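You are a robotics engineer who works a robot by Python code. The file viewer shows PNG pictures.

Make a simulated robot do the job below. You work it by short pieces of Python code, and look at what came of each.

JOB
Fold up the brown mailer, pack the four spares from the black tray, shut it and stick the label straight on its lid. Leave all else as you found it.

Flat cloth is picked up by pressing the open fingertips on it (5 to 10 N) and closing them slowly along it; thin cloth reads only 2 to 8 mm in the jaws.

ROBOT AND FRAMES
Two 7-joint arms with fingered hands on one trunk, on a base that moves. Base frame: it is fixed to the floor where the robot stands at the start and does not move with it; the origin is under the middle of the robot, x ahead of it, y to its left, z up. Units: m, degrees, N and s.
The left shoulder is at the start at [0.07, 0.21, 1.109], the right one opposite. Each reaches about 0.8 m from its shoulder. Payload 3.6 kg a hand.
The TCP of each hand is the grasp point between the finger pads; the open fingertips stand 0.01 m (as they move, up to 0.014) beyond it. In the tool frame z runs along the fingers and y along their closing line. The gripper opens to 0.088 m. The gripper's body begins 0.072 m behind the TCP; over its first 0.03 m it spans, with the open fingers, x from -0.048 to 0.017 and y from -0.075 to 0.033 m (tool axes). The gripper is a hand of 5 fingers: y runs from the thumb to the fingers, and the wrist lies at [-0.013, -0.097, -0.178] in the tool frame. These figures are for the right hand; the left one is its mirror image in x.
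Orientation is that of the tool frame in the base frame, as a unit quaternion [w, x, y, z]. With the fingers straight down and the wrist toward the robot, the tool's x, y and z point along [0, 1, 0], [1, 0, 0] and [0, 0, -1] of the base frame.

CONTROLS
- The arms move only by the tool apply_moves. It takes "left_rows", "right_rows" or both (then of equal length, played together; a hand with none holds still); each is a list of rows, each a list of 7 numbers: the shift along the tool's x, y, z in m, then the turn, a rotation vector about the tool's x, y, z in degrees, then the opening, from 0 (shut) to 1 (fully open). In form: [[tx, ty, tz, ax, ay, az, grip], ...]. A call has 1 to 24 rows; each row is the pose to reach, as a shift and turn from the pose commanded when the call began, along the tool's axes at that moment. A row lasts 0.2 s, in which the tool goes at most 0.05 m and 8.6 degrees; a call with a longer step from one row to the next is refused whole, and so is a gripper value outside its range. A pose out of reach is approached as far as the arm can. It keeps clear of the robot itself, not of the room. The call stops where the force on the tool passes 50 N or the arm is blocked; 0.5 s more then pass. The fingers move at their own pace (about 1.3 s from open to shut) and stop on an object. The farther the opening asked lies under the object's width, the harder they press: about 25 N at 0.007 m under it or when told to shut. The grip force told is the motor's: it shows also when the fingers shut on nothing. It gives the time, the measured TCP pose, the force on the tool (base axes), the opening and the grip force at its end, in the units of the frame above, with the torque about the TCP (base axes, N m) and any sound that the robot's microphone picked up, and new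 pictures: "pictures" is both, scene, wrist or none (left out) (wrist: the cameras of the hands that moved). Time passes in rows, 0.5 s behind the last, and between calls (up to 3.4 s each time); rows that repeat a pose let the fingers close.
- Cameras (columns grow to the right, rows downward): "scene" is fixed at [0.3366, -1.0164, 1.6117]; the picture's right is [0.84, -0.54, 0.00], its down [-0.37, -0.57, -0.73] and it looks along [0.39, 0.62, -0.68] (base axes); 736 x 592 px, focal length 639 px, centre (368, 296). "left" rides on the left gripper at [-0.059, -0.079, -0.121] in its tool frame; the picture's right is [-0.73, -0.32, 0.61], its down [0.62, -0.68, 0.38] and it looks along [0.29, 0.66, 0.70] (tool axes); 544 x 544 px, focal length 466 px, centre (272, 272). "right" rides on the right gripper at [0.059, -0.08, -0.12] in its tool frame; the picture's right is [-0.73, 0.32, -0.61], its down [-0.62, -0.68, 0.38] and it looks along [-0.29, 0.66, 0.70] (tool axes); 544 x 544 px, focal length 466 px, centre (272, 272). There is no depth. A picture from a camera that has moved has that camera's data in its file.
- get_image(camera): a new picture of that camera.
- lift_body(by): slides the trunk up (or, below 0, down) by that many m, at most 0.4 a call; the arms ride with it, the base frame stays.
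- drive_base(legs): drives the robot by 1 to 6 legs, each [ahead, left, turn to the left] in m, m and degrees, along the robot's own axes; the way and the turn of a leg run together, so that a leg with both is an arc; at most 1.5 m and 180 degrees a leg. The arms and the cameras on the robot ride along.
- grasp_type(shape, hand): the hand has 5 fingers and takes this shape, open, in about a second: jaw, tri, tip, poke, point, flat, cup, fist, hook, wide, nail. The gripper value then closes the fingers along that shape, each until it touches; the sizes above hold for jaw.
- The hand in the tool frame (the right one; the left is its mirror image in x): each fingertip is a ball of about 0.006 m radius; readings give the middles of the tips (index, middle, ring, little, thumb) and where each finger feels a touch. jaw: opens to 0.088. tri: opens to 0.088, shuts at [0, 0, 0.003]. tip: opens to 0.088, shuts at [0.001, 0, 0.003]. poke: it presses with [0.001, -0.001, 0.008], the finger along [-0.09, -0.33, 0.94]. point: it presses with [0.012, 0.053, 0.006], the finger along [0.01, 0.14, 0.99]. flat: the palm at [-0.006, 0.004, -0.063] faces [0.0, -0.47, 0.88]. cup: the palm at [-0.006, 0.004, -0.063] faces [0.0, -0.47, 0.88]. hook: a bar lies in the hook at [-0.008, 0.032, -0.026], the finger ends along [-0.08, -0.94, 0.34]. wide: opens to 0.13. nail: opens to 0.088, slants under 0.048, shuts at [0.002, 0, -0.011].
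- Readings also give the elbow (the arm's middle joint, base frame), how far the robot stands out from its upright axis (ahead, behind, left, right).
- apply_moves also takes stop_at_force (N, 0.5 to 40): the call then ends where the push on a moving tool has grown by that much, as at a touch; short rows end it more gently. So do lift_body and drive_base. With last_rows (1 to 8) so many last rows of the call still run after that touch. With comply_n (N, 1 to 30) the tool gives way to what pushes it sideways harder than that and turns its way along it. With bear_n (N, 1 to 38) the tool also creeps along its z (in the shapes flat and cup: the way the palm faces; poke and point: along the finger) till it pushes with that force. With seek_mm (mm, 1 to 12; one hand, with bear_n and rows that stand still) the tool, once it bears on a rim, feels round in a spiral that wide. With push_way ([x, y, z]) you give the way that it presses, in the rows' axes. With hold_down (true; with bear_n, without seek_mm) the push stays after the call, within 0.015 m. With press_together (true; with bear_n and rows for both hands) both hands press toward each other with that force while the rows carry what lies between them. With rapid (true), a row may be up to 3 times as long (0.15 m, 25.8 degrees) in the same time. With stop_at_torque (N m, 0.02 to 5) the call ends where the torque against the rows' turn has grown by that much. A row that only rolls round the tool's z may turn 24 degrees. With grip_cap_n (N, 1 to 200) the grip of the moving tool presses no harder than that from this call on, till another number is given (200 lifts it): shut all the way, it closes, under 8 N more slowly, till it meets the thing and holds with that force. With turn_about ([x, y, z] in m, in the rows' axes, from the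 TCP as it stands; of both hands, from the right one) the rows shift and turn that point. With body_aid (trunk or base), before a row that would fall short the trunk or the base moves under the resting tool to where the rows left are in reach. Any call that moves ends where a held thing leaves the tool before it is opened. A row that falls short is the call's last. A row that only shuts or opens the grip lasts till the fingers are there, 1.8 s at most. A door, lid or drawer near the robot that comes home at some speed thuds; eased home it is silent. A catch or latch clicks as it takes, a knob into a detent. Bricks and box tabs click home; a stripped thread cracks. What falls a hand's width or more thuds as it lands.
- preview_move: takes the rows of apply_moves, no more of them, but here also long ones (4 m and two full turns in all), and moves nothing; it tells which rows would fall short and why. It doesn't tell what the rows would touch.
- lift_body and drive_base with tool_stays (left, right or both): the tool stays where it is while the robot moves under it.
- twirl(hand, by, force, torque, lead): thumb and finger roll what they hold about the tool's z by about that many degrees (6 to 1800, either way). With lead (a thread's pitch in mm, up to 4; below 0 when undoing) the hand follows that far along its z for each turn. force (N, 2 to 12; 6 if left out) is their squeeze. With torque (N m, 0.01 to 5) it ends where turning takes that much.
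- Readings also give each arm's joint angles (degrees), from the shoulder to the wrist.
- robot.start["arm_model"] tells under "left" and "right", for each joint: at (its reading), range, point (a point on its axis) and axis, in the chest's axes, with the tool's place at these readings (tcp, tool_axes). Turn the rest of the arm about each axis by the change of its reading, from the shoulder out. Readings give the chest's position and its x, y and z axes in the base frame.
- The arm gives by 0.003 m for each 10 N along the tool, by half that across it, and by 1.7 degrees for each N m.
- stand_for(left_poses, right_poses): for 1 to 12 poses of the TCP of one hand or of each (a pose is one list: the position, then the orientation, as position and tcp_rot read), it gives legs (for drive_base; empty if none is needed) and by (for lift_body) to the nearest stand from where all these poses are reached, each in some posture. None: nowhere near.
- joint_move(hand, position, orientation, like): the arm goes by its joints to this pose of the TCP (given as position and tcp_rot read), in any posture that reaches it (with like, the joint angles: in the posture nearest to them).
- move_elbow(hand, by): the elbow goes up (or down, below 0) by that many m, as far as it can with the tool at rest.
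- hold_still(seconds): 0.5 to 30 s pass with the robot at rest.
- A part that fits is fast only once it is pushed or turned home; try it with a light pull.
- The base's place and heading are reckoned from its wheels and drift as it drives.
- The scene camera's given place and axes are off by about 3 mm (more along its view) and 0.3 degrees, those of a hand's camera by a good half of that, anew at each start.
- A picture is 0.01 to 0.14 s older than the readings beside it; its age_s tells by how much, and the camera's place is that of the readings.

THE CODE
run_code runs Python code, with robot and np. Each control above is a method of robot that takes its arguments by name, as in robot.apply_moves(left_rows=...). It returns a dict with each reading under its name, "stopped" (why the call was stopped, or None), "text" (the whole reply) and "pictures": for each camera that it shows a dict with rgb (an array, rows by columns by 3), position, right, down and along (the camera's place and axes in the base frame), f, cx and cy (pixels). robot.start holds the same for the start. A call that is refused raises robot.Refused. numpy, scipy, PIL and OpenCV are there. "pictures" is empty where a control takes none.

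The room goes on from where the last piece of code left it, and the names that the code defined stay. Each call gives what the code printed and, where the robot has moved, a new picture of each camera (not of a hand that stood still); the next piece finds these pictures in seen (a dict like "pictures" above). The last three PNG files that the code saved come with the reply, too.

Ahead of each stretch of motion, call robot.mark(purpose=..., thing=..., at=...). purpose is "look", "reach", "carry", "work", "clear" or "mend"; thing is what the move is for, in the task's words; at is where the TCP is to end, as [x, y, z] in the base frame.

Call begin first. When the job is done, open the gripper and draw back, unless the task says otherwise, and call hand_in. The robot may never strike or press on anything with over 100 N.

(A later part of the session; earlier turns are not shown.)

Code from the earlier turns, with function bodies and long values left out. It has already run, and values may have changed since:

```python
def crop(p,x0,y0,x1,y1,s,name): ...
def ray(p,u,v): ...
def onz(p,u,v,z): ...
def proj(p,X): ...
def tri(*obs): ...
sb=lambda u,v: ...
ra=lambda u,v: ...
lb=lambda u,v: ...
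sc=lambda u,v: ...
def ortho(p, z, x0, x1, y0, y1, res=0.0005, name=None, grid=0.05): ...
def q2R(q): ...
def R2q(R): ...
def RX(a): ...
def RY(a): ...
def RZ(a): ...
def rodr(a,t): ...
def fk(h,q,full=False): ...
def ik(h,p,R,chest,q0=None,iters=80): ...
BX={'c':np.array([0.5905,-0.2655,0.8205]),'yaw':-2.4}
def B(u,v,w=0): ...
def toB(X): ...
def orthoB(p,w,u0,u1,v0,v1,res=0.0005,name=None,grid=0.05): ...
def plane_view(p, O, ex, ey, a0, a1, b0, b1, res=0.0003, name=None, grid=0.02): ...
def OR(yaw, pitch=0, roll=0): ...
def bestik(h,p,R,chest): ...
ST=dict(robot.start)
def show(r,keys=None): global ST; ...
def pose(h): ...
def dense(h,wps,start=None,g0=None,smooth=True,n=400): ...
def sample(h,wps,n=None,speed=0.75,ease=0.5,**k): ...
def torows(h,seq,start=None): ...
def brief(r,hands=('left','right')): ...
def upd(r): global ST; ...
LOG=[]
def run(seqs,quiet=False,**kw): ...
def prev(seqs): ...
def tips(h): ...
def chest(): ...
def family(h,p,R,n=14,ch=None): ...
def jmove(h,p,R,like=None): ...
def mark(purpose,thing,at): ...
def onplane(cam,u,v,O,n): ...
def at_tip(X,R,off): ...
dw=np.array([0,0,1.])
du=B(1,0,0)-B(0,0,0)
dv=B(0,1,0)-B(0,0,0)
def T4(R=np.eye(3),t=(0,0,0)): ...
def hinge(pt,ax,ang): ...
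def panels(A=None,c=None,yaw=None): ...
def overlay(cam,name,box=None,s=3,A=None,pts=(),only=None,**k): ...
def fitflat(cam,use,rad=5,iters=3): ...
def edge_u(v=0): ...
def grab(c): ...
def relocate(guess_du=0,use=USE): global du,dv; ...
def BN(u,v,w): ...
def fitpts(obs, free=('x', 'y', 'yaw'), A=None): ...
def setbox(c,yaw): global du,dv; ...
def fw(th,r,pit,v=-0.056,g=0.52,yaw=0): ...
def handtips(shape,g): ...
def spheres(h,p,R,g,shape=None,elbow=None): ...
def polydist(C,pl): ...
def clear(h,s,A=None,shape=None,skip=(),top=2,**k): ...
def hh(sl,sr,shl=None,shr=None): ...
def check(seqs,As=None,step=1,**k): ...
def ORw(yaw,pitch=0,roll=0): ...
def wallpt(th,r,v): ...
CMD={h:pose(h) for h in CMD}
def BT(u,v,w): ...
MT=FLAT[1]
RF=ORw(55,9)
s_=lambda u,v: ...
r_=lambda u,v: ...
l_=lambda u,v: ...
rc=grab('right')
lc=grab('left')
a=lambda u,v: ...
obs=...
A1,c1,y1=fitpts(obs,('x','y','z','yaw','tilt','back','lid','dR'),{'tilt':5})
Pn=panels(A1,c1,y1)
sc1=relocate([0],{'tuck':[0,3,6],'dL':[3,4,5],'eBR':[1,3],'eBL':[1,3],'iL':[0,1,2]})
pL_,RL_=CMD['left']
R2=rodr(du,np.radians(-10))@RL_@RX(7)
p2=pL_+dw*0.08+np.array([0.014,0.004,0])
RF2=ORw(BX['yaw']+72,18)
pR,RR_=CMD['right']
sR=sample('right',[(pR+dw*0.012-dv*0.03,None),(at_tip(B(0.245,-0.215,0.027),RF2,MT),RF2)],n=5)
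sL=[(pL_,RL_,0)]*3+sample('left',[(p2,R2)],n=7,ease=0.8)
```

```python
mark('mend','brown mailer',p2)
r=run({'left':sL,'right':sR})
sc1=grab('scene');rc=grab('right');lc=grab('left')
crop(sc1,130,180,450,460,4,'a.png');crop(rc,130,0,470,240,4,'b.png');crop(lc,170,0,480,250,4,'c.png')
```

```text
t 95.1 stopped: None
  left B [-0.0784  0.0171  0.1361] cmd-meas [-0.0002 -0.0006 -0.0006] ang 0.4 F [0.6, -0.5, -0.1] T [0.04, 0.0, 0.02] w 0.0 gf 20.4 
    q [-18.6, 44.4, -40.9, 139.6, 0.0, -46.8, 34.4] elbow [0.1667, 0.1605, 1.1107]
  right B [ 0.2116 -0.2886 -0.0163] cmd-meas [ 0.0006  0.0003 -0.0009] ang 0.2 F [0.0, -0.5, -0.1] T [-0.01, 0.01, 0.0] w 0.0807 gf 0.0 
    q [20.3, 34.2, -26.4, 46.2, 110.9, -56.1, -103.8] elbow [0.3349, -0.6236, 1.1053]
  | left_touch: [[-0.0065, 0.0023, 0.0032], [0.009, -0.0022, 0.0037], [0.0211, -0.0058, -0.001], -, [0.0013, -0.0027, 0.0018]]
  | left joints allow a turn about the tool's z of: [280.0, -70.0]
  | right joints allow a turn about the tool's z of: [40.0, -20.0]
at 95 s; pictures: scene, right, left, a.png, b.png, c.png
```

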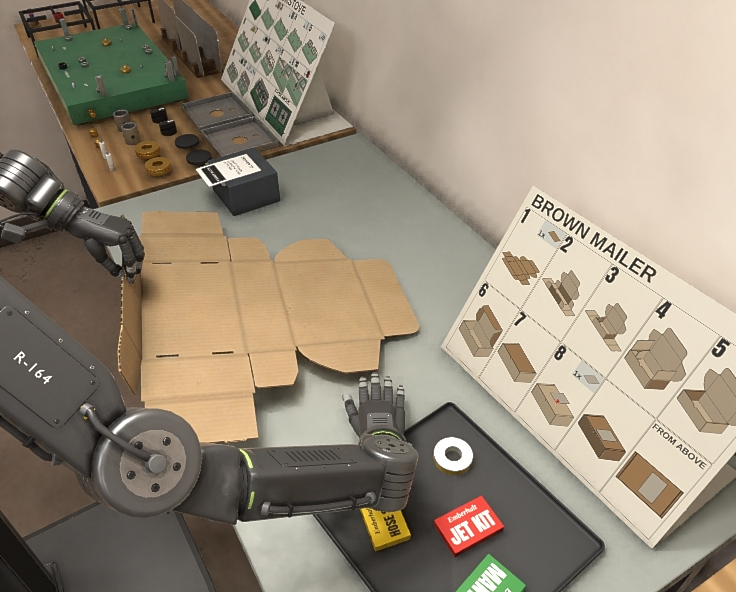

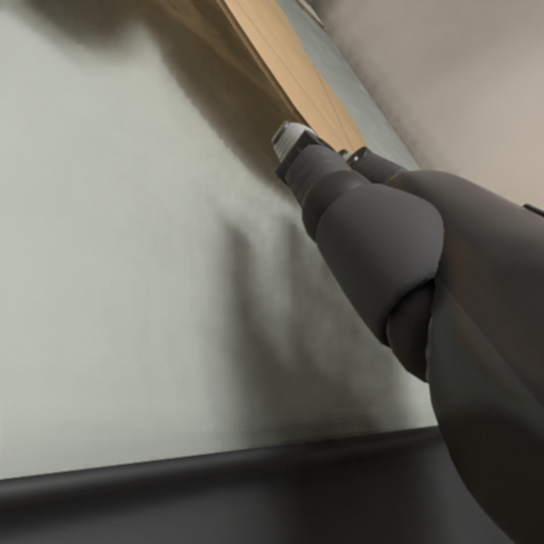

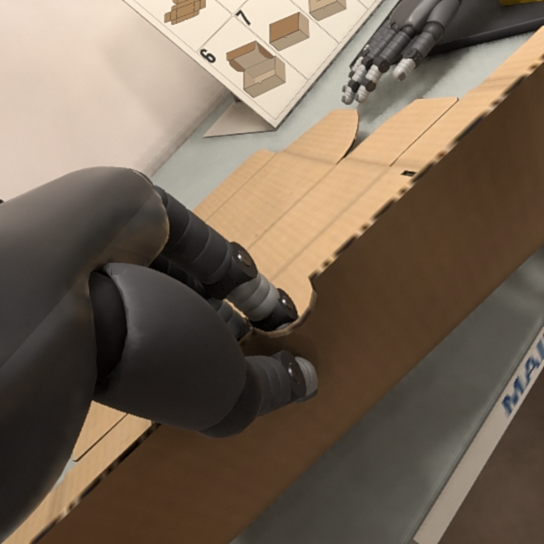

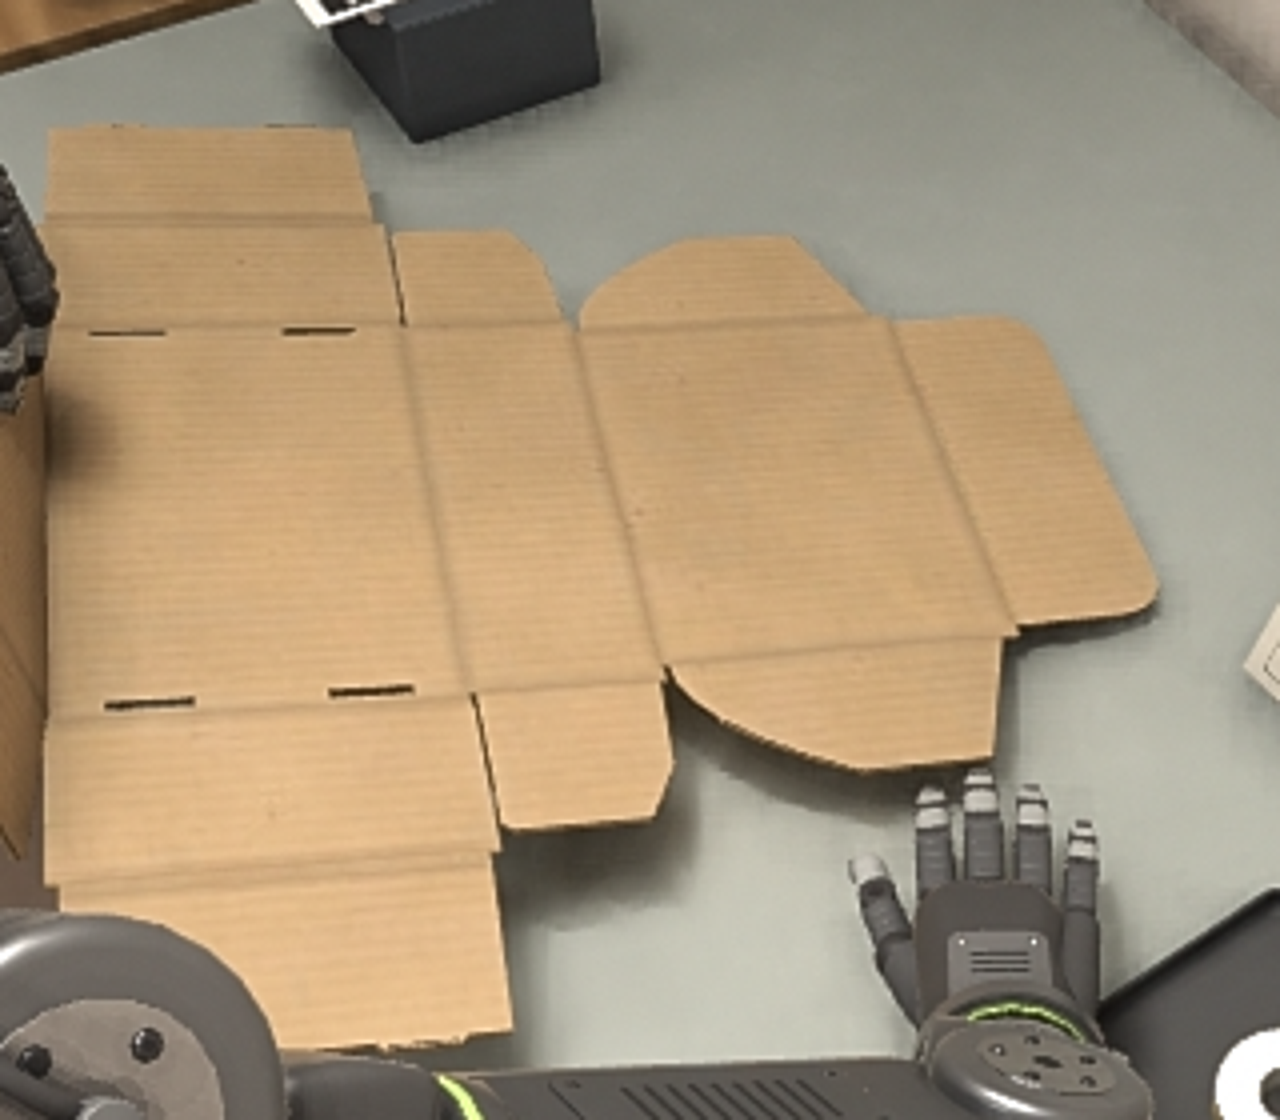

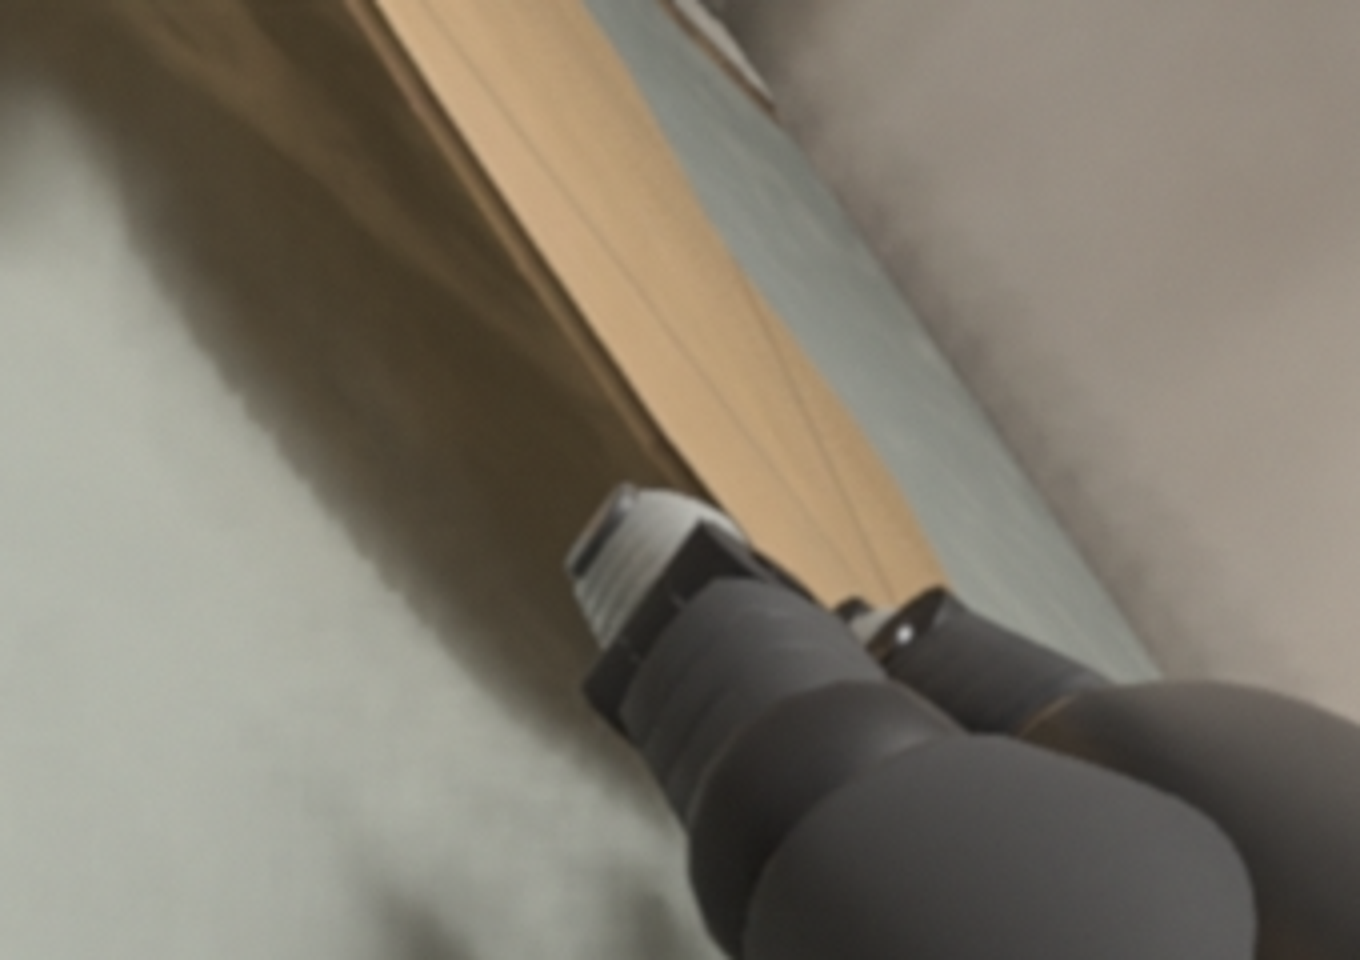

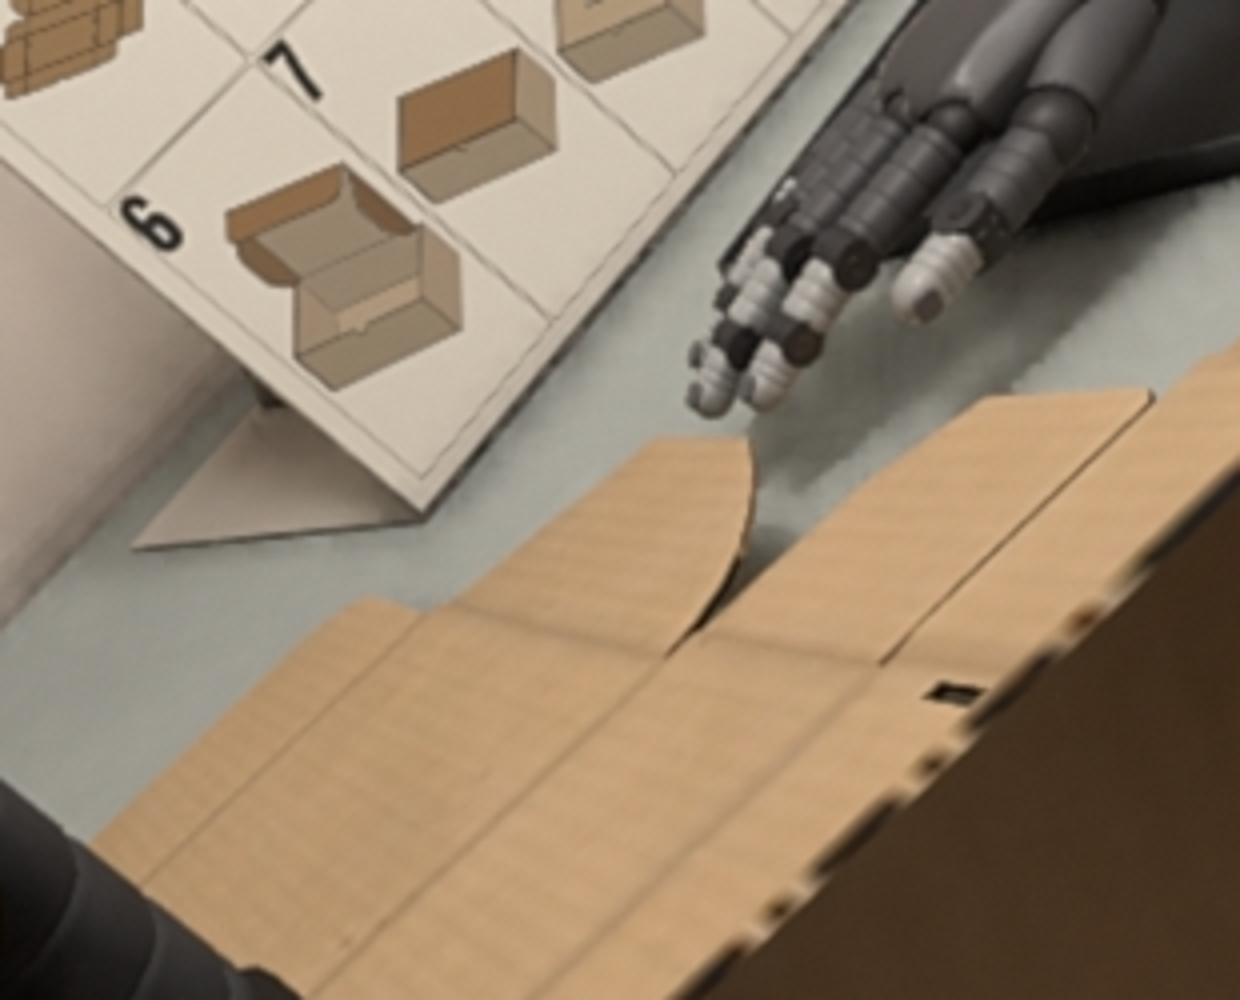

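```python
for n,o in dict(d4=(s_(862,769),l_(748,438)),d5=(s_(993,754),l_(654,438)),d0=(s_(667,667),l_(668,655)),d6=(s_(1002,636),l_(455,603)),e2=(s_(655,816),l_(985,396)),e0=(s_(472,693),l_(880,665))).items(): print(n,*tri(*o))
print(tips('right'),chest())
```

```text
d4 [ 0.6523 -0.4582  0.8539] [0.0004, 0.0004]
d5 [ 0.7027 -0.4734  0.8458] [0.0006, 0.0006]
d0 [ 0.6118 -0.3761  0.8605] [0.0002, 0.0002]
d6 [ 0.744  -0.4173  0.8384] [0.001, 0.001]
e2 [ 0.57   -0.4461  0.8673] [0.0005, 0.0005]
e0 [ 0.5367 -0.36    0.8751] [0.0002, 0.0002]
[[ 0.6684 -0.4822  0.8486]
 [ 0.6892 -0.4844  0.8473]
 [ 0.7017 -0.5008  0.8487]
 [ 0.7055 -0.5274  0.8514]
 [ 0.6277 -0.5025  0.8565]] [ 0.1509 -0.2535  1.3383]
at 95 s; pictures: none, as the robot has not moved
```

```python
pL_,RL_=CMD['left'];uax=RZ(-16)@np.array([np.cos(np.radians(11)),0,-np.sin(np.radians(11))])
sL=sample('left',[(pL_,rodr(uax,np.radians(-8))@RL_)],n=4,ease=0.8)
sR=sample('right',[(at_tip([0.660,-0.497,0.836],RF2,MT),RF2)],n=4)
prev({'left':sL,'right':sR})
r=run({'left':sL,'right':sR})
sc1=grab('scene');rc=grab('right');lc=grab('left')
crop(sc1,130,180,450,460,4,'a.png');crop(lc,170,0,480,250,4,'c.png')
```

```text
every row is in reach
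left fingertips at the last pose, as now bent (base frame): [[0.428, -0.194, 0.957], [0.433, -0.18, 0.952], [0.437, -0.167, 0.951], [0.444, -0.154, 0.956], [0.421, -0.184, 0.954]]
right fingertips at the last pose, as now bent (base frame): [[0.639, -0.496, 0.838], [0.659, -0.498, 0.837], [0.672, -0.514, 0.837], [0.676, -0.542, 0.841], [0.598, -0.516, 0.846]]
t 96.5 stopped: None
  left B [-0.078   0.0172  0.1375] cmd-meas [-0.0006 -0.0006 -0.002 ] ang 0.5 F [-0.1, 0.0, 0.0] T [0.04, -0.03, -0.01] w 0.0 gf 19.6 
    q [-20.1, 46.9, -38.3, 137.6, 5.1, -38.0, 38.0] elbow [0.1626, 0.1687, 1.1199]
  right B [ 0.1859 -0.309  -0.0266] cmd-meas [ 0.001   0.001  -0.0021] ang 0.2 F [0.4, -0.2, 0.8] T [-0.01, 0.0, -0.02] w 0.0807 gf 0.1 
    q [15.0, 36.0, -23.9, 49.1, 112.4, -56.3, -106.1] elbow [0.3106, -0.6354, 1.1002]
  | left_touch: [[-0.006, 0.0008, 0.0033], [0.0095, -0.001, 0.0032], [0.0216, -0.003, -0.0015], -, [0.0011, -0.0027, 0.0016]]
  | left joints allow a turn about the tool's z of: [50.0, -70.0]
  | right joints allow a turn about the tool's z of: [40.0, -30.0]
at 97 s; pictures: scene, right, left, a.png, c.png
```

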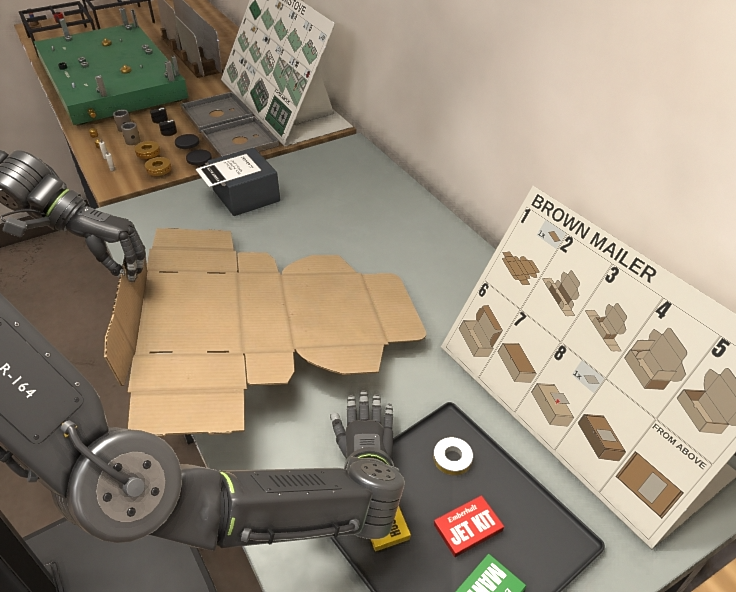

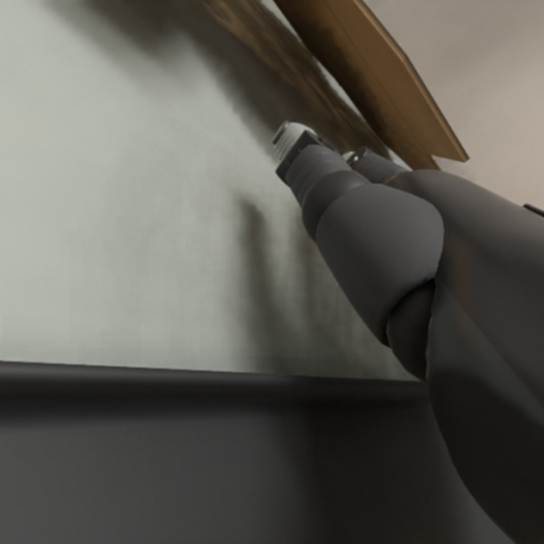

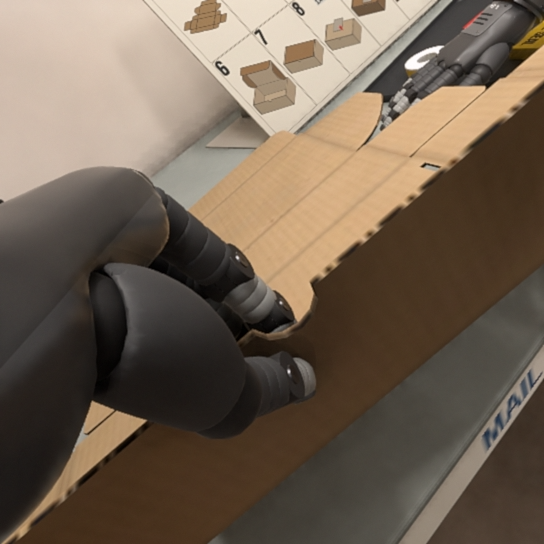

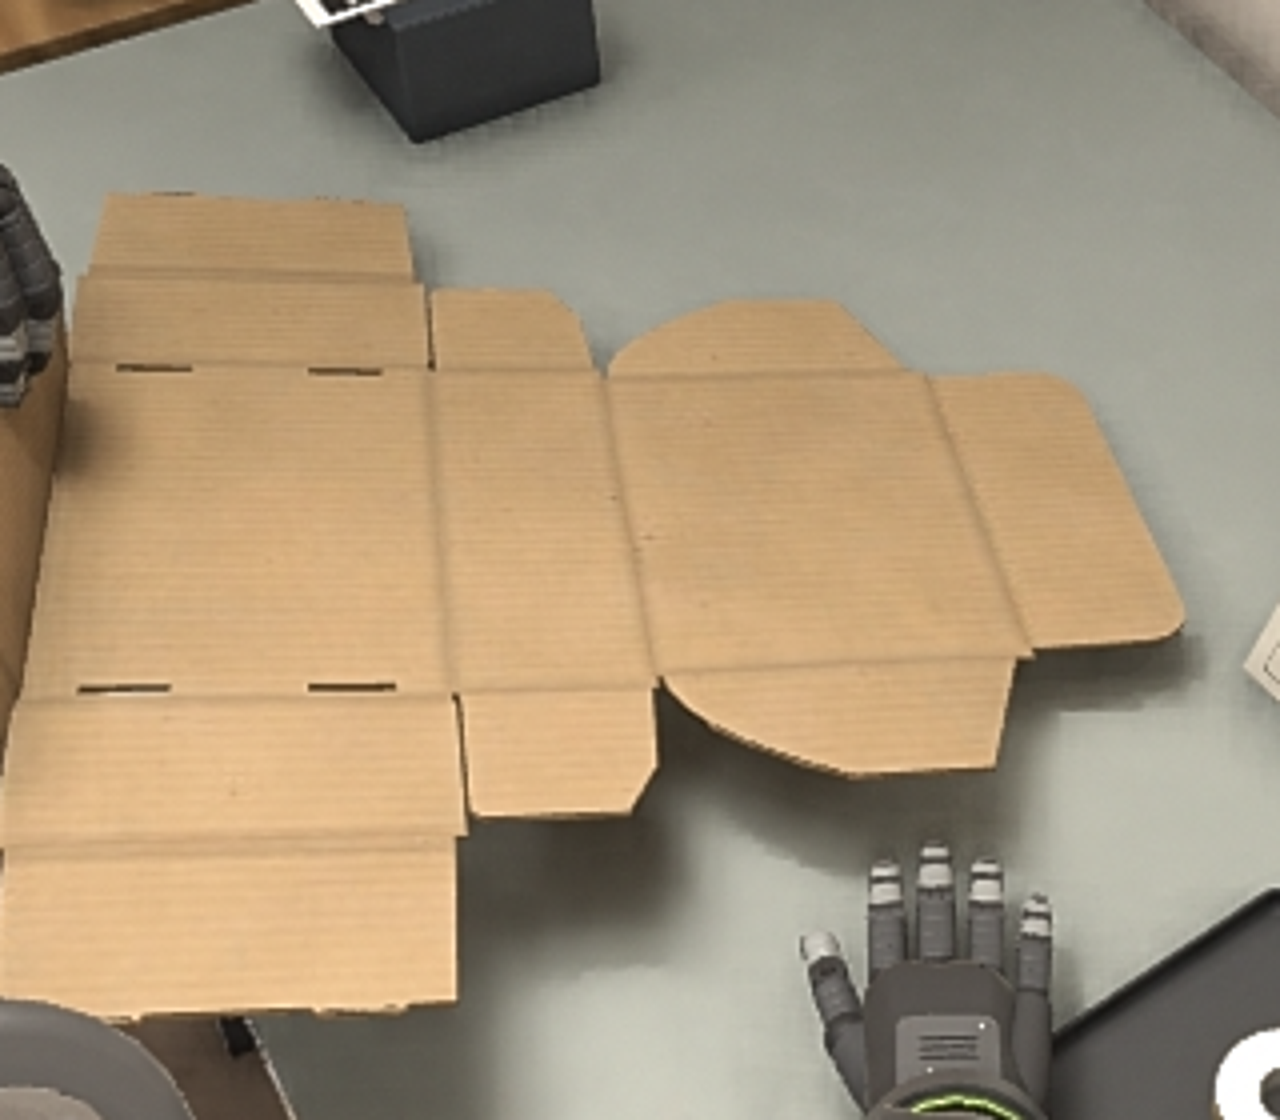

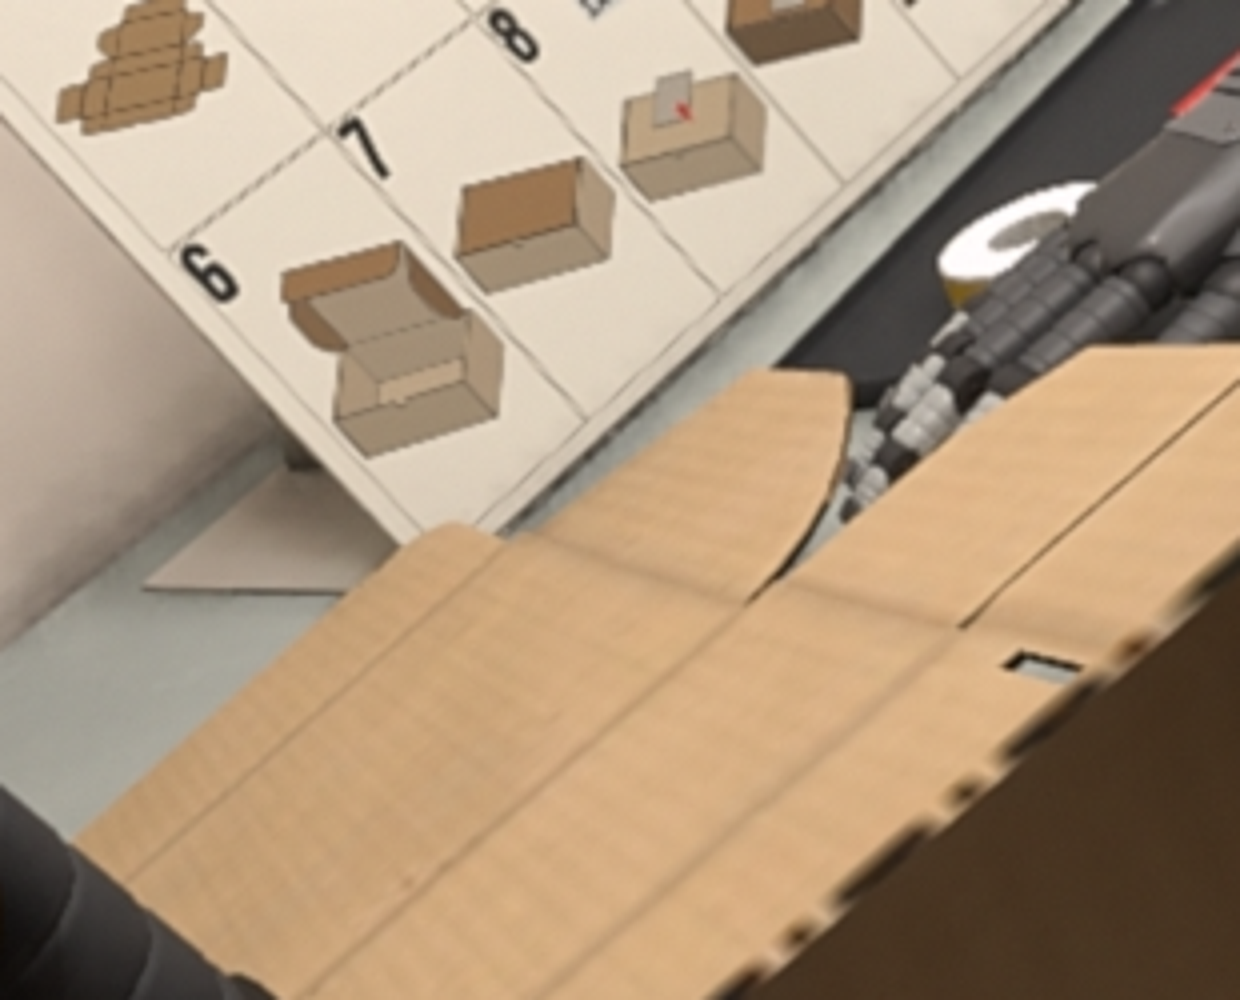

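```python
T_={}
for n,o in dict(d4=(s_(848,773),l_(848,376)),d5=(s_(995,767),l_(750,370)),d0=(s_(661,677),l_(747,602)),d6=(s_(1015,659),l_(530,533)),e2=(s_(631,810),l_(1086,349)),e0=(s_(455,694),l_(960,628))).items(): T_[n],e=tri(*o);print(n,T_[n],e)
d=T_['d6']-T_['e0'];d2=T_['d6']-T_['d0'];yw=np.degrees(np.arctan2(d2[1],d2[0]));print('yaw',yw)
eu=RZ(yw)[:,0];ev=RZ(yw)[:,1]
tipIn=T_['d4']+eu*0.016+ev*0.062;tipIn[2]=0.848
RF3=ORw(yw+76,25);RF4=ORw(yw+76,29)
print(tipIn)
sR=sample('right',[(at_tip(tipIn,RF3,MT),RF3)],n=4,ease=0.8)
r0=[x for x in LOG if abs(x['t']-92.4)<0.06][0];Rflat=q2R(r0['left_tcp_rot']);pflat=np.array(r0['left_position'])
pL_,RL_=CMD['left']
pD=np.array([pL_[0]-0.004,pL_[1],pflat[2]-0.002]);RDn=Rflat@RX(-7)
tip2=tipIn+eu*0.014+ev*0.022;tip2[2]=0.866
sL=[(pL_,RL_,0)]*4+sample('left',[(pD,RDn)],n=9,ease=0.8)
sR+=sample('right',[(at_tip(tip2,RF4,MT),RF4)],n=6,ease=0.8,start=sR[-1][:2])
prev({'left':sL,'right':sR})
for s in sR:
    C,rr,nm=spheres('right',*s);i=np.argsort(C[:,2]-rr)[:1];print([(nm[k],np.round(C[k],3),round(C[k,2]-rr[k],3)) for k in list(i)+[0,8]])
```

```text
d4 [ 0.6335 -0.4811  0.8869] [0.0001, 0.0001]
d5 [ 0.6848 -0.502   0.8789] [0.0002, 0.0002]
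d0 [ 0.5997 -0.3979  0.8827] [0.0003, 0.0003]
d6 [ 0.7298 -0.4485  0.8639] [0.0009, 0.0009]
e2 [ 0.5546 -0.463   0.8991] [0.0001, 0.0001]
e0 [ 0.5258 -0.3756  0.8964] [0.0003, 0.0003]
yaw -21.273688103261286
[ 0.6709 -0.4292  0.848 ]
every row is in reach
left fingertips at the last pose, as now bent (base frame): [[0.424, -0.193, 0.875], [0.43, -0.179, 0.873], [0.434, -0.168, 0.877], [0.439, -0.154, 0.885], [0.419, -0.183, 0.871]]
right fingertips at the last pose, as now bent (base frame): [[0.671, -0.411, 0.866], [0.691, -0.415, 0.867], [0.702, -0.432, 0.866], [0.705, -0.46, 0.866], [0.629, -0.429, 0.867]]
[('f1', array([ 0.662, -0.485,  0.838]), np.float64(0.832)), ('wrist', array([ 0.545, -0.682,  0.928]), np.float64(0.873)), ('cam', array([ 0.494, -0.622,  0.886]), np.float64(0.864))]
[('f0', array([ 0.645, -0.46 ,  0.842]), np.float64(0.836)), ('wrist', array([ 0.542, -0.66 ,  0.923]), np.float64(0.868)), ('cam', array([ 0.494, -0.597,  0.882]), np.float64(0.86))]
[('f0', array([ 0.649, -0.438,  0.845]), np.float64(0.839)), ('wrist', array([ 0.539, -0.637,  0.918]), np.float64(0.863)), ('cam', array([ 0.493, -0.572,  0.877]), np.float64(0.855))]
[('th', array([ 0.59 , -0.523,  0.854]), np.float64(0.841)), ('wrist', array([ 0.538, -0.625,  0.915]), np.float64(0.86)), ('cam', array([ 0.493, -0.559,  0.875]), np.float64(0.853))]
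[('th', array([ 0.592, -0.522,  0.855]), np.float64(0.842)), ('wrist', array([ 0.539, -0.624,  0.915]), np.float64(0.86)), ('cam', array([ 0.495, -0.557,  0.875]), np.float64(0.853))]
[('th', array([ 0.596, -0.519,  0.857]), np.float64(0.844)), ('wrist', array([ 0.543, -0.622,  0.915]), np.float64(0.86)), ('cam', array([ 0.498, -0.555,  0.876]), np.float64(0.854))]
[('th', array([ 0.6  , -0.516,  0.859]), np.float64(0.846)), ('wrist', array([ 0.547, -0.619,  0.915]), np.float64(0.86)), ('cam', array([ 0.503, -0.551,  0.877]), np.float64(0.855))]
[('th', array([ 0.605, -0.512,  0.861]), np.float64(0.848)), ('wrist', array([ 0.551, -0.616,  0.916]), np.float64(0.861)), ('cam', array([ 0.507, -0.548,  0.878]), np.float64(0.856))]
[('th', array([ 0.609, -0.509,  0.862]), np.float64(0.849)), ('wrist', array([ 0.555, -0.614,  0.916]), np.float64(0.861)), ('cam', array([ 0.511, -0.546,  0.878]), np.float64(0.856))]
[('th', array([ 0.611, -0.508,  0.863]), np.float64(0.85)), ('wrist', array([ 0.556, -0.613,  0.916]), np.float64(0.861)), ('cam', array([ 0.513, -0.544,  0.878]), np.float64(0.856))]
at 97 s; pictures: scene
```

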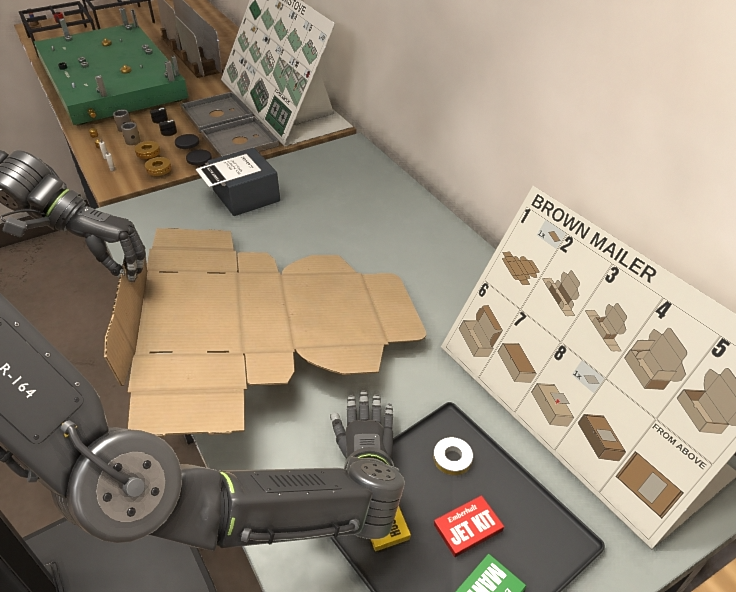

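```python
RF3=ORw(yw+80,24);RF4=ORw(yw+86,28)
tip2[2]=0.868
sR=sample('right',[(at_tip(tipIn,RF3,MT),RF3)],n=4,ease=0.8)
sR+=sample('right',[(at_tip(tip2,RF4,MT),RF4)],n=6,ease=0.8,start=sR[-1][:2])
prev({'left':sL,'right':sR})
mark('reach','brown mailer lid',sR[-1][0])
r=run({'left':sL,'right':sR})
sc1=grab('scene');rc=grab('right');lc=grab('left')
crop(sc1,110,180,450,460,4,'a.png');crop(lc,170,0,480,250,4,'c.png')
```

```text
every row is in reach
left fingertips at the last pose, as now bent (base frame): [[0.424, -0.193, 0.875], [0.43, -0.179, 0.873], [0.434, -0.168, 0.877], [0.439, -0.154, 0.885], [0.419, -0.183, 0.871]]
right fingertips at the last pose, as now bent (base frame): [[0.67, -0.415, 0.869], [0.691, -0.415, 0.869], [0.705, -0.43, 0.868], [0.712, -0.457, 0.868], [0.632, -0.44, 0.869]]
t 99.7 stopped: None
  left B [-0.0816  0.0162  0.0554] cmd-meas [-0.0009 -0.0004 -0.0012] ang 0.4 F [0.7, 0.4, -0.1] T [-0.03, -0.02, 0.05] w 0.0 gf 20.0 
    q [-32.7, 30.8, -34.0, 120.6, -26.4, -20.1, 33.7] elbow [0.0933, 0.102, 1.0971]
  right B [ 0.2071 -0.2135 -0.0089] cmd-meas [ 0.0011 -0.0005 -0.001 ] ang 0.3 F [0.4, 0.6, -0.7] T [-0.03, -0.01, 0.0] w 0.0807 gf 0.0 
    q [23.7, 26.4, -25.6, 39.9, 115.3, -61.8, -113.0] elbow [0.3547, -0.5848, 1.0933]
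  | left_touch: [[-0.0064, 0.0019, 0.0044], [0.009, -0.0013, 0.0045], -, -, [-0.0009, -0.0023, 0.0021]]
  | right_touch: [[0.0101, 0.0632, -0.0479], -, -, -, -]
  | left joints allow a turn about the tool's z of: [110.0, -40.0]
  | right joints allow a turn about the tool's z of: [50.0, -20.0]
at 100 s; pictures: scene, right, left, a.png, c.png
```

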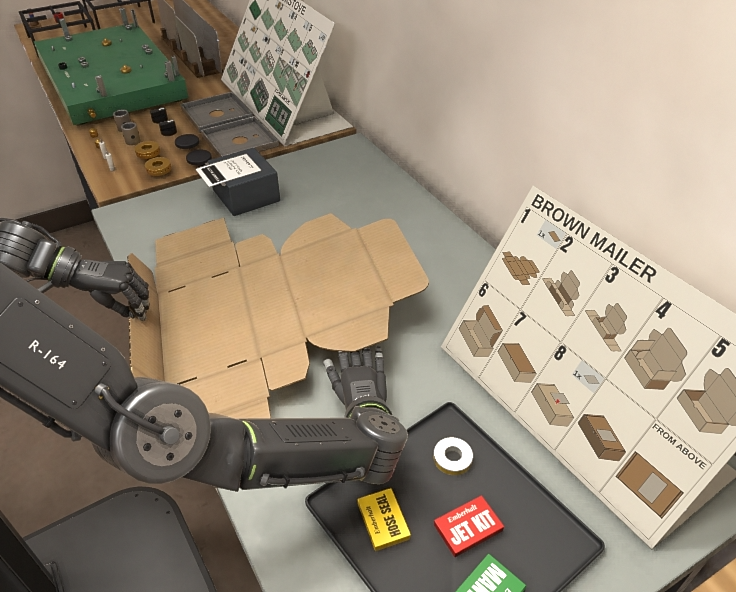

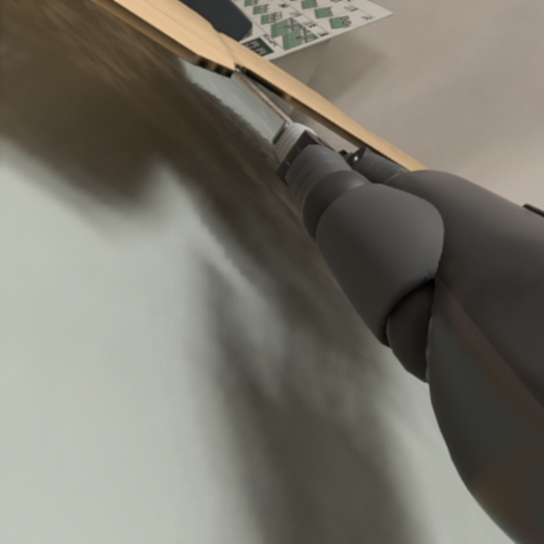

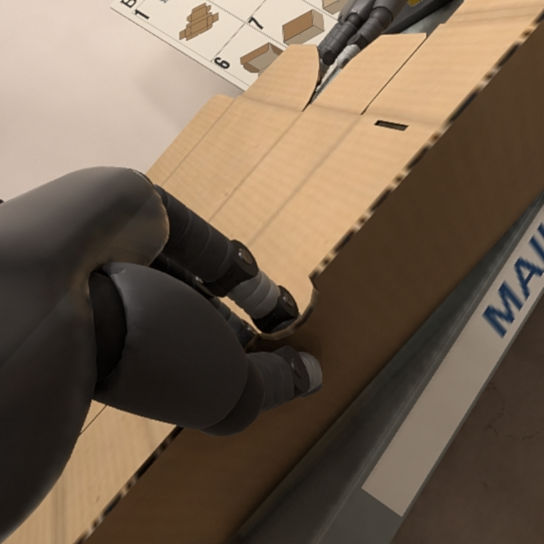

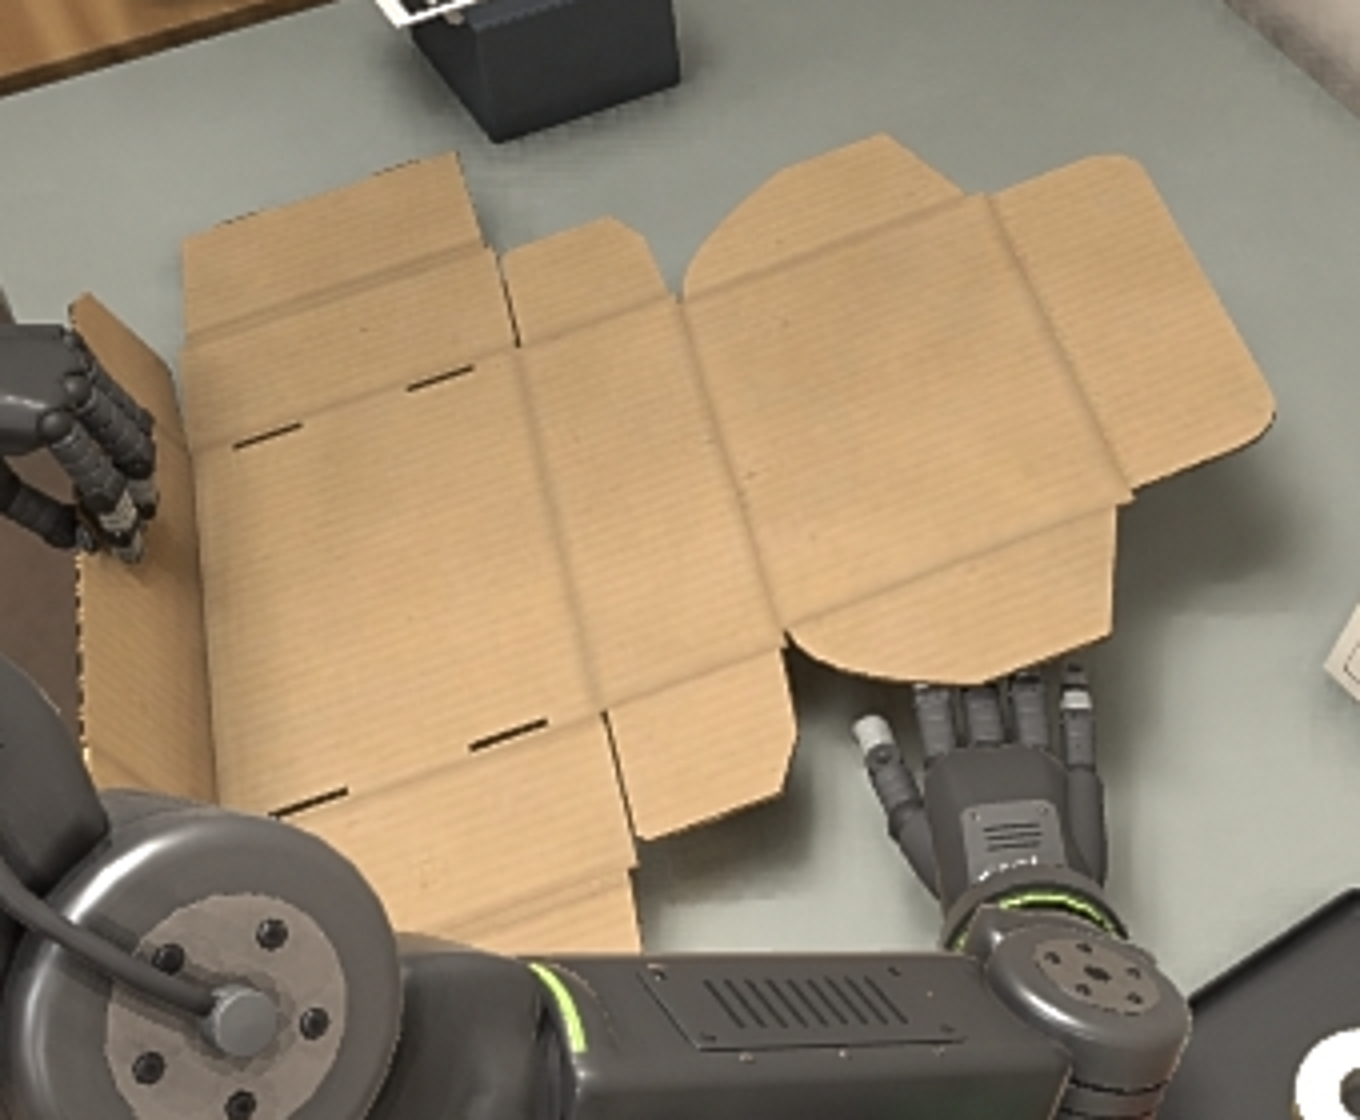

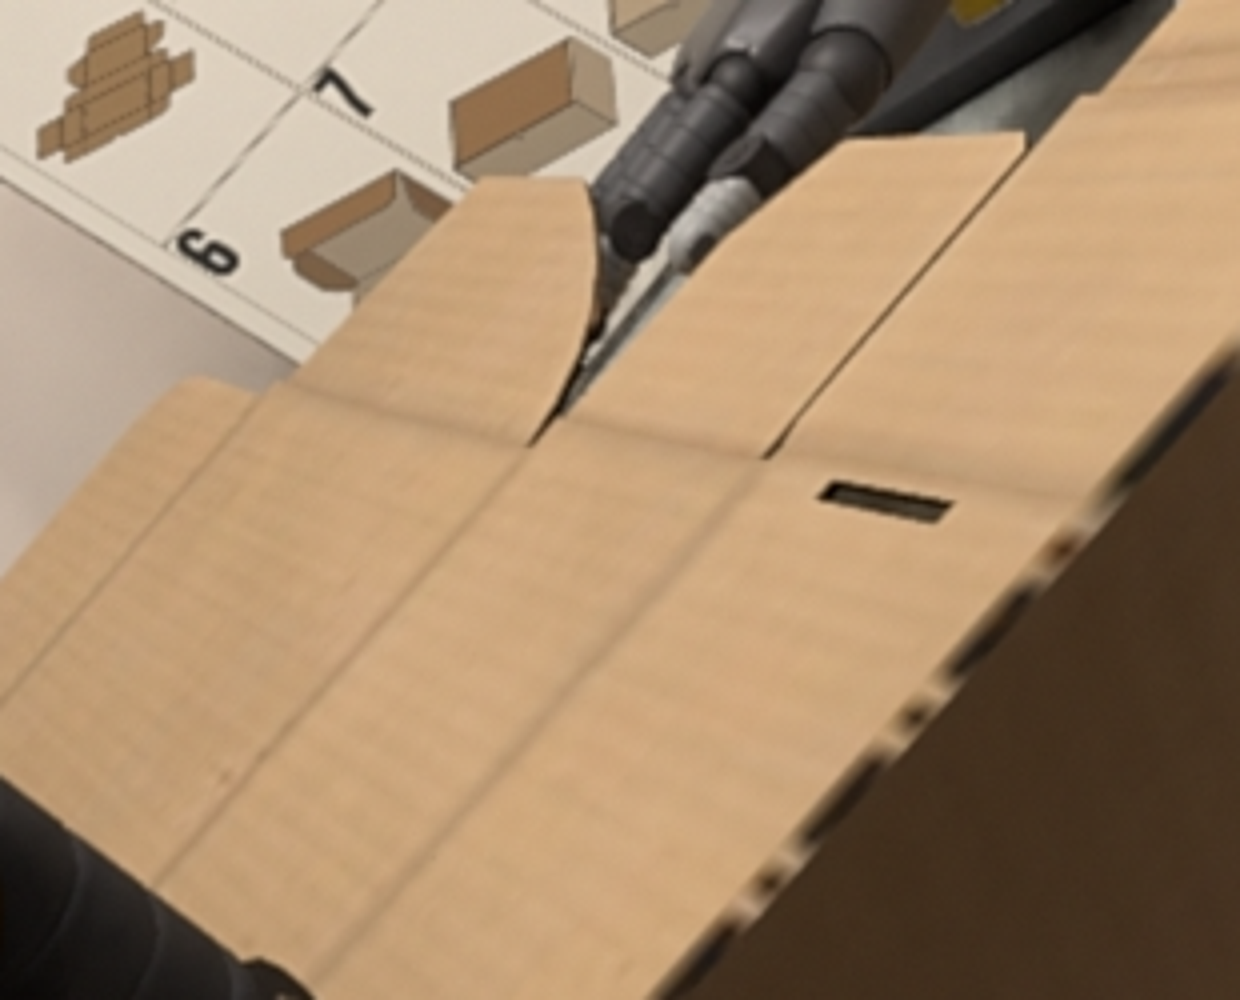

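```python
s_=lambda u,v:(110+u/4,180+v/4);l_=lambda u,v:(170+u/4,v/4)
obs=[(sc1,'iL',1,*s_(183,239)),(sc1,'iL',2,*s_(457,152)),(sc1,'dR',5,*s_(1110,633)),(sc1,'dR',4,*s_(984,680)),(sc1,'dL',5,*s_(885,133)),(sc1,'eBR',2,*s_(782,790)),(sc1,'dR',0,*s_(787,632)),(sc1,'tuck',0,*s_(1130,489)),(sc1,'eBR',0,*s_(603,712)),(sc1,'eBL',0,*s_(518,346)),
(lc,'dR',4,*l_(585,180)),(lc,'dR',5,*l_(482,176)),(lc,'dR',0,*l_(530,445)),(lc,'eBR',2,*l_(846,138)),(lc,'eBR',0,*l_(765,458))]
A1,c1,y1=fitpts(obs,('x','y','z','yaw','tilt','back','lid','dR'),{'tilt':10})
setbox([c1[0],c1[1],0.8205],y1);print(edge_u(-0.12),edge_u(0),edge_u(0.12),edge_u(-0.27))
print([toB(t) for t in tips('right')],toB(pose('left')[0]))
```

```text
{'x': np.float64(0.5147), 'y': np.float64(-0.2294), 'z': np.float64(0.8237), 'yaw': np.float64(-15.5157), 'tilt': np.float64(12.1261), 'back': np.float64(0.6926), 'lid': np.float64(-1.9647), 'dR': np.float64(5.4008)} res [-1.   0.7 -1.7 -1.9  1.6  0.7  0.3  0.8 -0.7 -2.5 -0.   1.7 -0.2 -1.1  0.4  1.3  1.3 -1.  -0.2 -1.5 -0.4 -1.8  0.8  0.4 -0.2 -1.8  2.3  1.7 -1.4  1.7]
-0.06728484246488192 -0.0953547659988704 -0.12342468953285889 -0.032197438047396276
[array([ 0.1993, -0.1353,  0.0476]), array([ 0.2194, -0.1295,  0.0478]), array([ 0.2361, -0.1407,  0.0471]), array([ 0.2503, -0.1647,  0.0465]), array([ 0.1687, -0.1702,  0.0483])] [-0.1006  0.018   0.0554]
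at 100 s; pictures: none, as the robot has not moved
```

```python
pL_,RL_=CMD['left']
RH=OR(-30,0.5);pH=B(0.0,0.05,0.0)
sL=[(pL_,RL_,0.25),(pL_,RL_,0.45)]
sL+=sample('left',[(pL_-RL_[:,2]*0.055,RL_,0.5),(B(-0.035,0.04,0.108),OR(-25,10),0.65),(pH+dw*0.075,RH,0.72),(pH+dw*0.04,RH,0.72),(pH+dw*0.010,RH,0.72)],n=13,g0=0.45)
A0=dict(A1);A0['front']=70
check({'left':sL},[A0]);prev({'left':sL})
```

```text
0 ('l', [(6, 'front', 'th'), (38, 'table', 'th')]) hh (294, 'f0', 'th')
1 ('l', [(15, 'front', 'th'), (33, 'table', 'th')]) hh (285, 'f0', 'th')
2 ('l', [(19, 'front', 'th'), (49, 'table', 'th')]) hh (294, 'f0', 'th')
3 ('l', [(26, 'front', 'th'), (68, 'table', 'th')]) hh (303, 'f0', 'th')
4 ('l', [(35, 'front', 'th'), (82, 'table', 'th')]) hh (309, 'f0', 'th')
5 ('l', [(33, 'front', 'th'), (84, 'eFL', 'th')]) hh (302, 'f0', 'th')
6 ('l', [(22, 'front', 'th'), (72, 'eFL', 'th')]) hh (282, 'f0', 'th')
7 ('l', [(29, 'front', 'th'), (67, 'eFL', 'th')]) hh (258, 'f0', 'th')
8 ('l', [(47, 'front', 'th'), (70, 'eFL', 'th')]) hh (241, 'f0', 'f0')
9 ('l', [(58, 'front', 'th'), (66, 'base', 'f1')]) hh (224, 'f0', 'f0')
10 ('l', [(44, 'base', 'f1'), (46, 'back', 'f1')]) hh (213, 'f0', 'f0')
11 ('l', [(25, 'base', 'f1'), (27, 'back', 'f2')]) hh (209, 'f0', 'f0')
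12 ('l', [(4, 'base', 'f1'), (11, 'back', 'f2')]) hh (209, 'f0', 'f0')
13 ('l', [(-5, 'base', 'f0'), (6, 'back', 'f3')]) hh (210, 'f0', 'f0')
14 ('l', [(-5, 'base', 'th'), (5, 'back', 'f3')]) hh (212, 'f0', 'f0')
every row is in reach
left fingertips at the last pose, as now bent (base frame): [[0.528, -0.191, 0.828], [0.537, -0.176, 0.829], [0.545, -0.166, 0.833], [0.555, -0.157, 0.842], [0.523, -0.178, 0.83]]
at 100 s; pictures: scene
```

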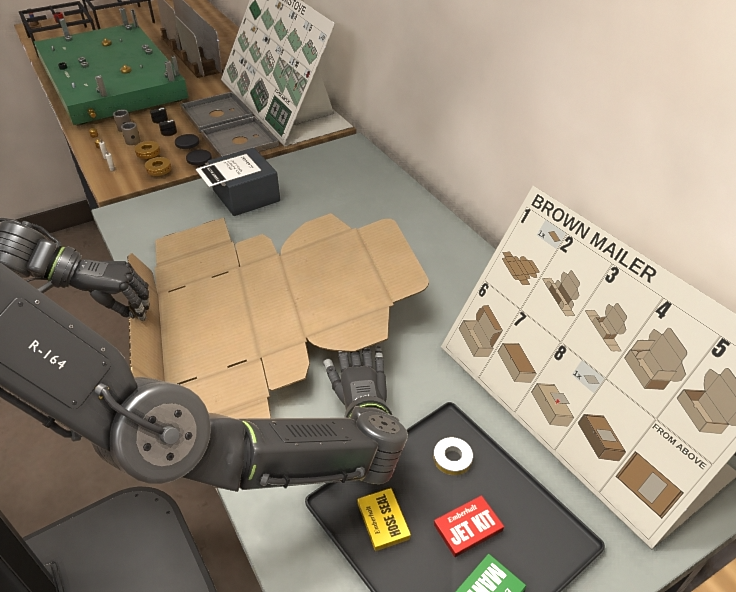

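```python
mark('reach','brown mailer',pH+dw*0.008)
r=run({'left':sL},grip_cap_n=200)
if not r['stopped']:
    r=run({'left':[(pH+dw*0.004,RH,0.72)]*4},bear_n=20,hold_down=True)
print([toB(t) for t in tips('left')],ST.get('right_touch'))
sc1=grab('scene');overlay(sc1,'a.png',(100,180,480,490),3,A={'back':24,'dR':10})
```

```text
t 105.0 stopped: None
  left B [0.0015 0.0514 0.0129] cmd-meas [-0.0018 -0.0009 -0.0029] ang 0.6 F [-0.7, 1.7, 4.7] T [-0.24, -0.22, -0.02] w 0.0924 gf 0.1 
    q [9.6, 35.0, -53.7, 103.9, 22.1, -43.6, 9.4] elbow [0.2794, 0.1133, 1.0804]
  | left_touch: [[-0.005, 0.0513, 0.007], [0.0062, 0.057, 0.0064], -, -, -]
  | right_touch: [[0.0106, 0.0587, -0.0397], -, -, -, -]
  | left joints allow a turn about the tool's z of: [210.0, -90.0]
t 106.4 stopped: None
  left B [0.0031 0.0504 0.0089] cmd-meas [ 0.0002 -0.0003 -0.0056] ang 1.1 F [-1.0, 2.0, 18.7] T [-0.25, -0.38, 0.12] w 0.0941 gf 0.1 
    q [9.4, 34.5, -53.7, 102.5, 21.6, -42.0, 9.2] elbow [0.282, 0.1128, 1.079]
  | left_mean force: [0.17, 1.44, 16.05]
  | left_still pressing with: 20
  | left_touch: [-, [0.0064, 0.0564, 0.0075], -, -, [-0.0028, -0.0572, 0.0041]]
  | right_mean force: [-0.23, -0.84, -3.09]
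  | right_touch: [[0.0132, 0.0784, -0.0405], -, -, -, -]
  | left joints allow a turn about the tool's z of: [210.0, -80.0]
[array([0.0464, 0.0201, 0.0091]), array([0.0544, 0.0324, 0.0099]), array([0.0609, 0.0441, 0.0112]), array([0.0645, 0.0567, 0.0283]), array([-0.0431,  0.0771,  0.0092])] [[0.0132, 0.0784, -0.0405], None, None, None, None]
at 106 s; pictures: scene, left, a.png
```

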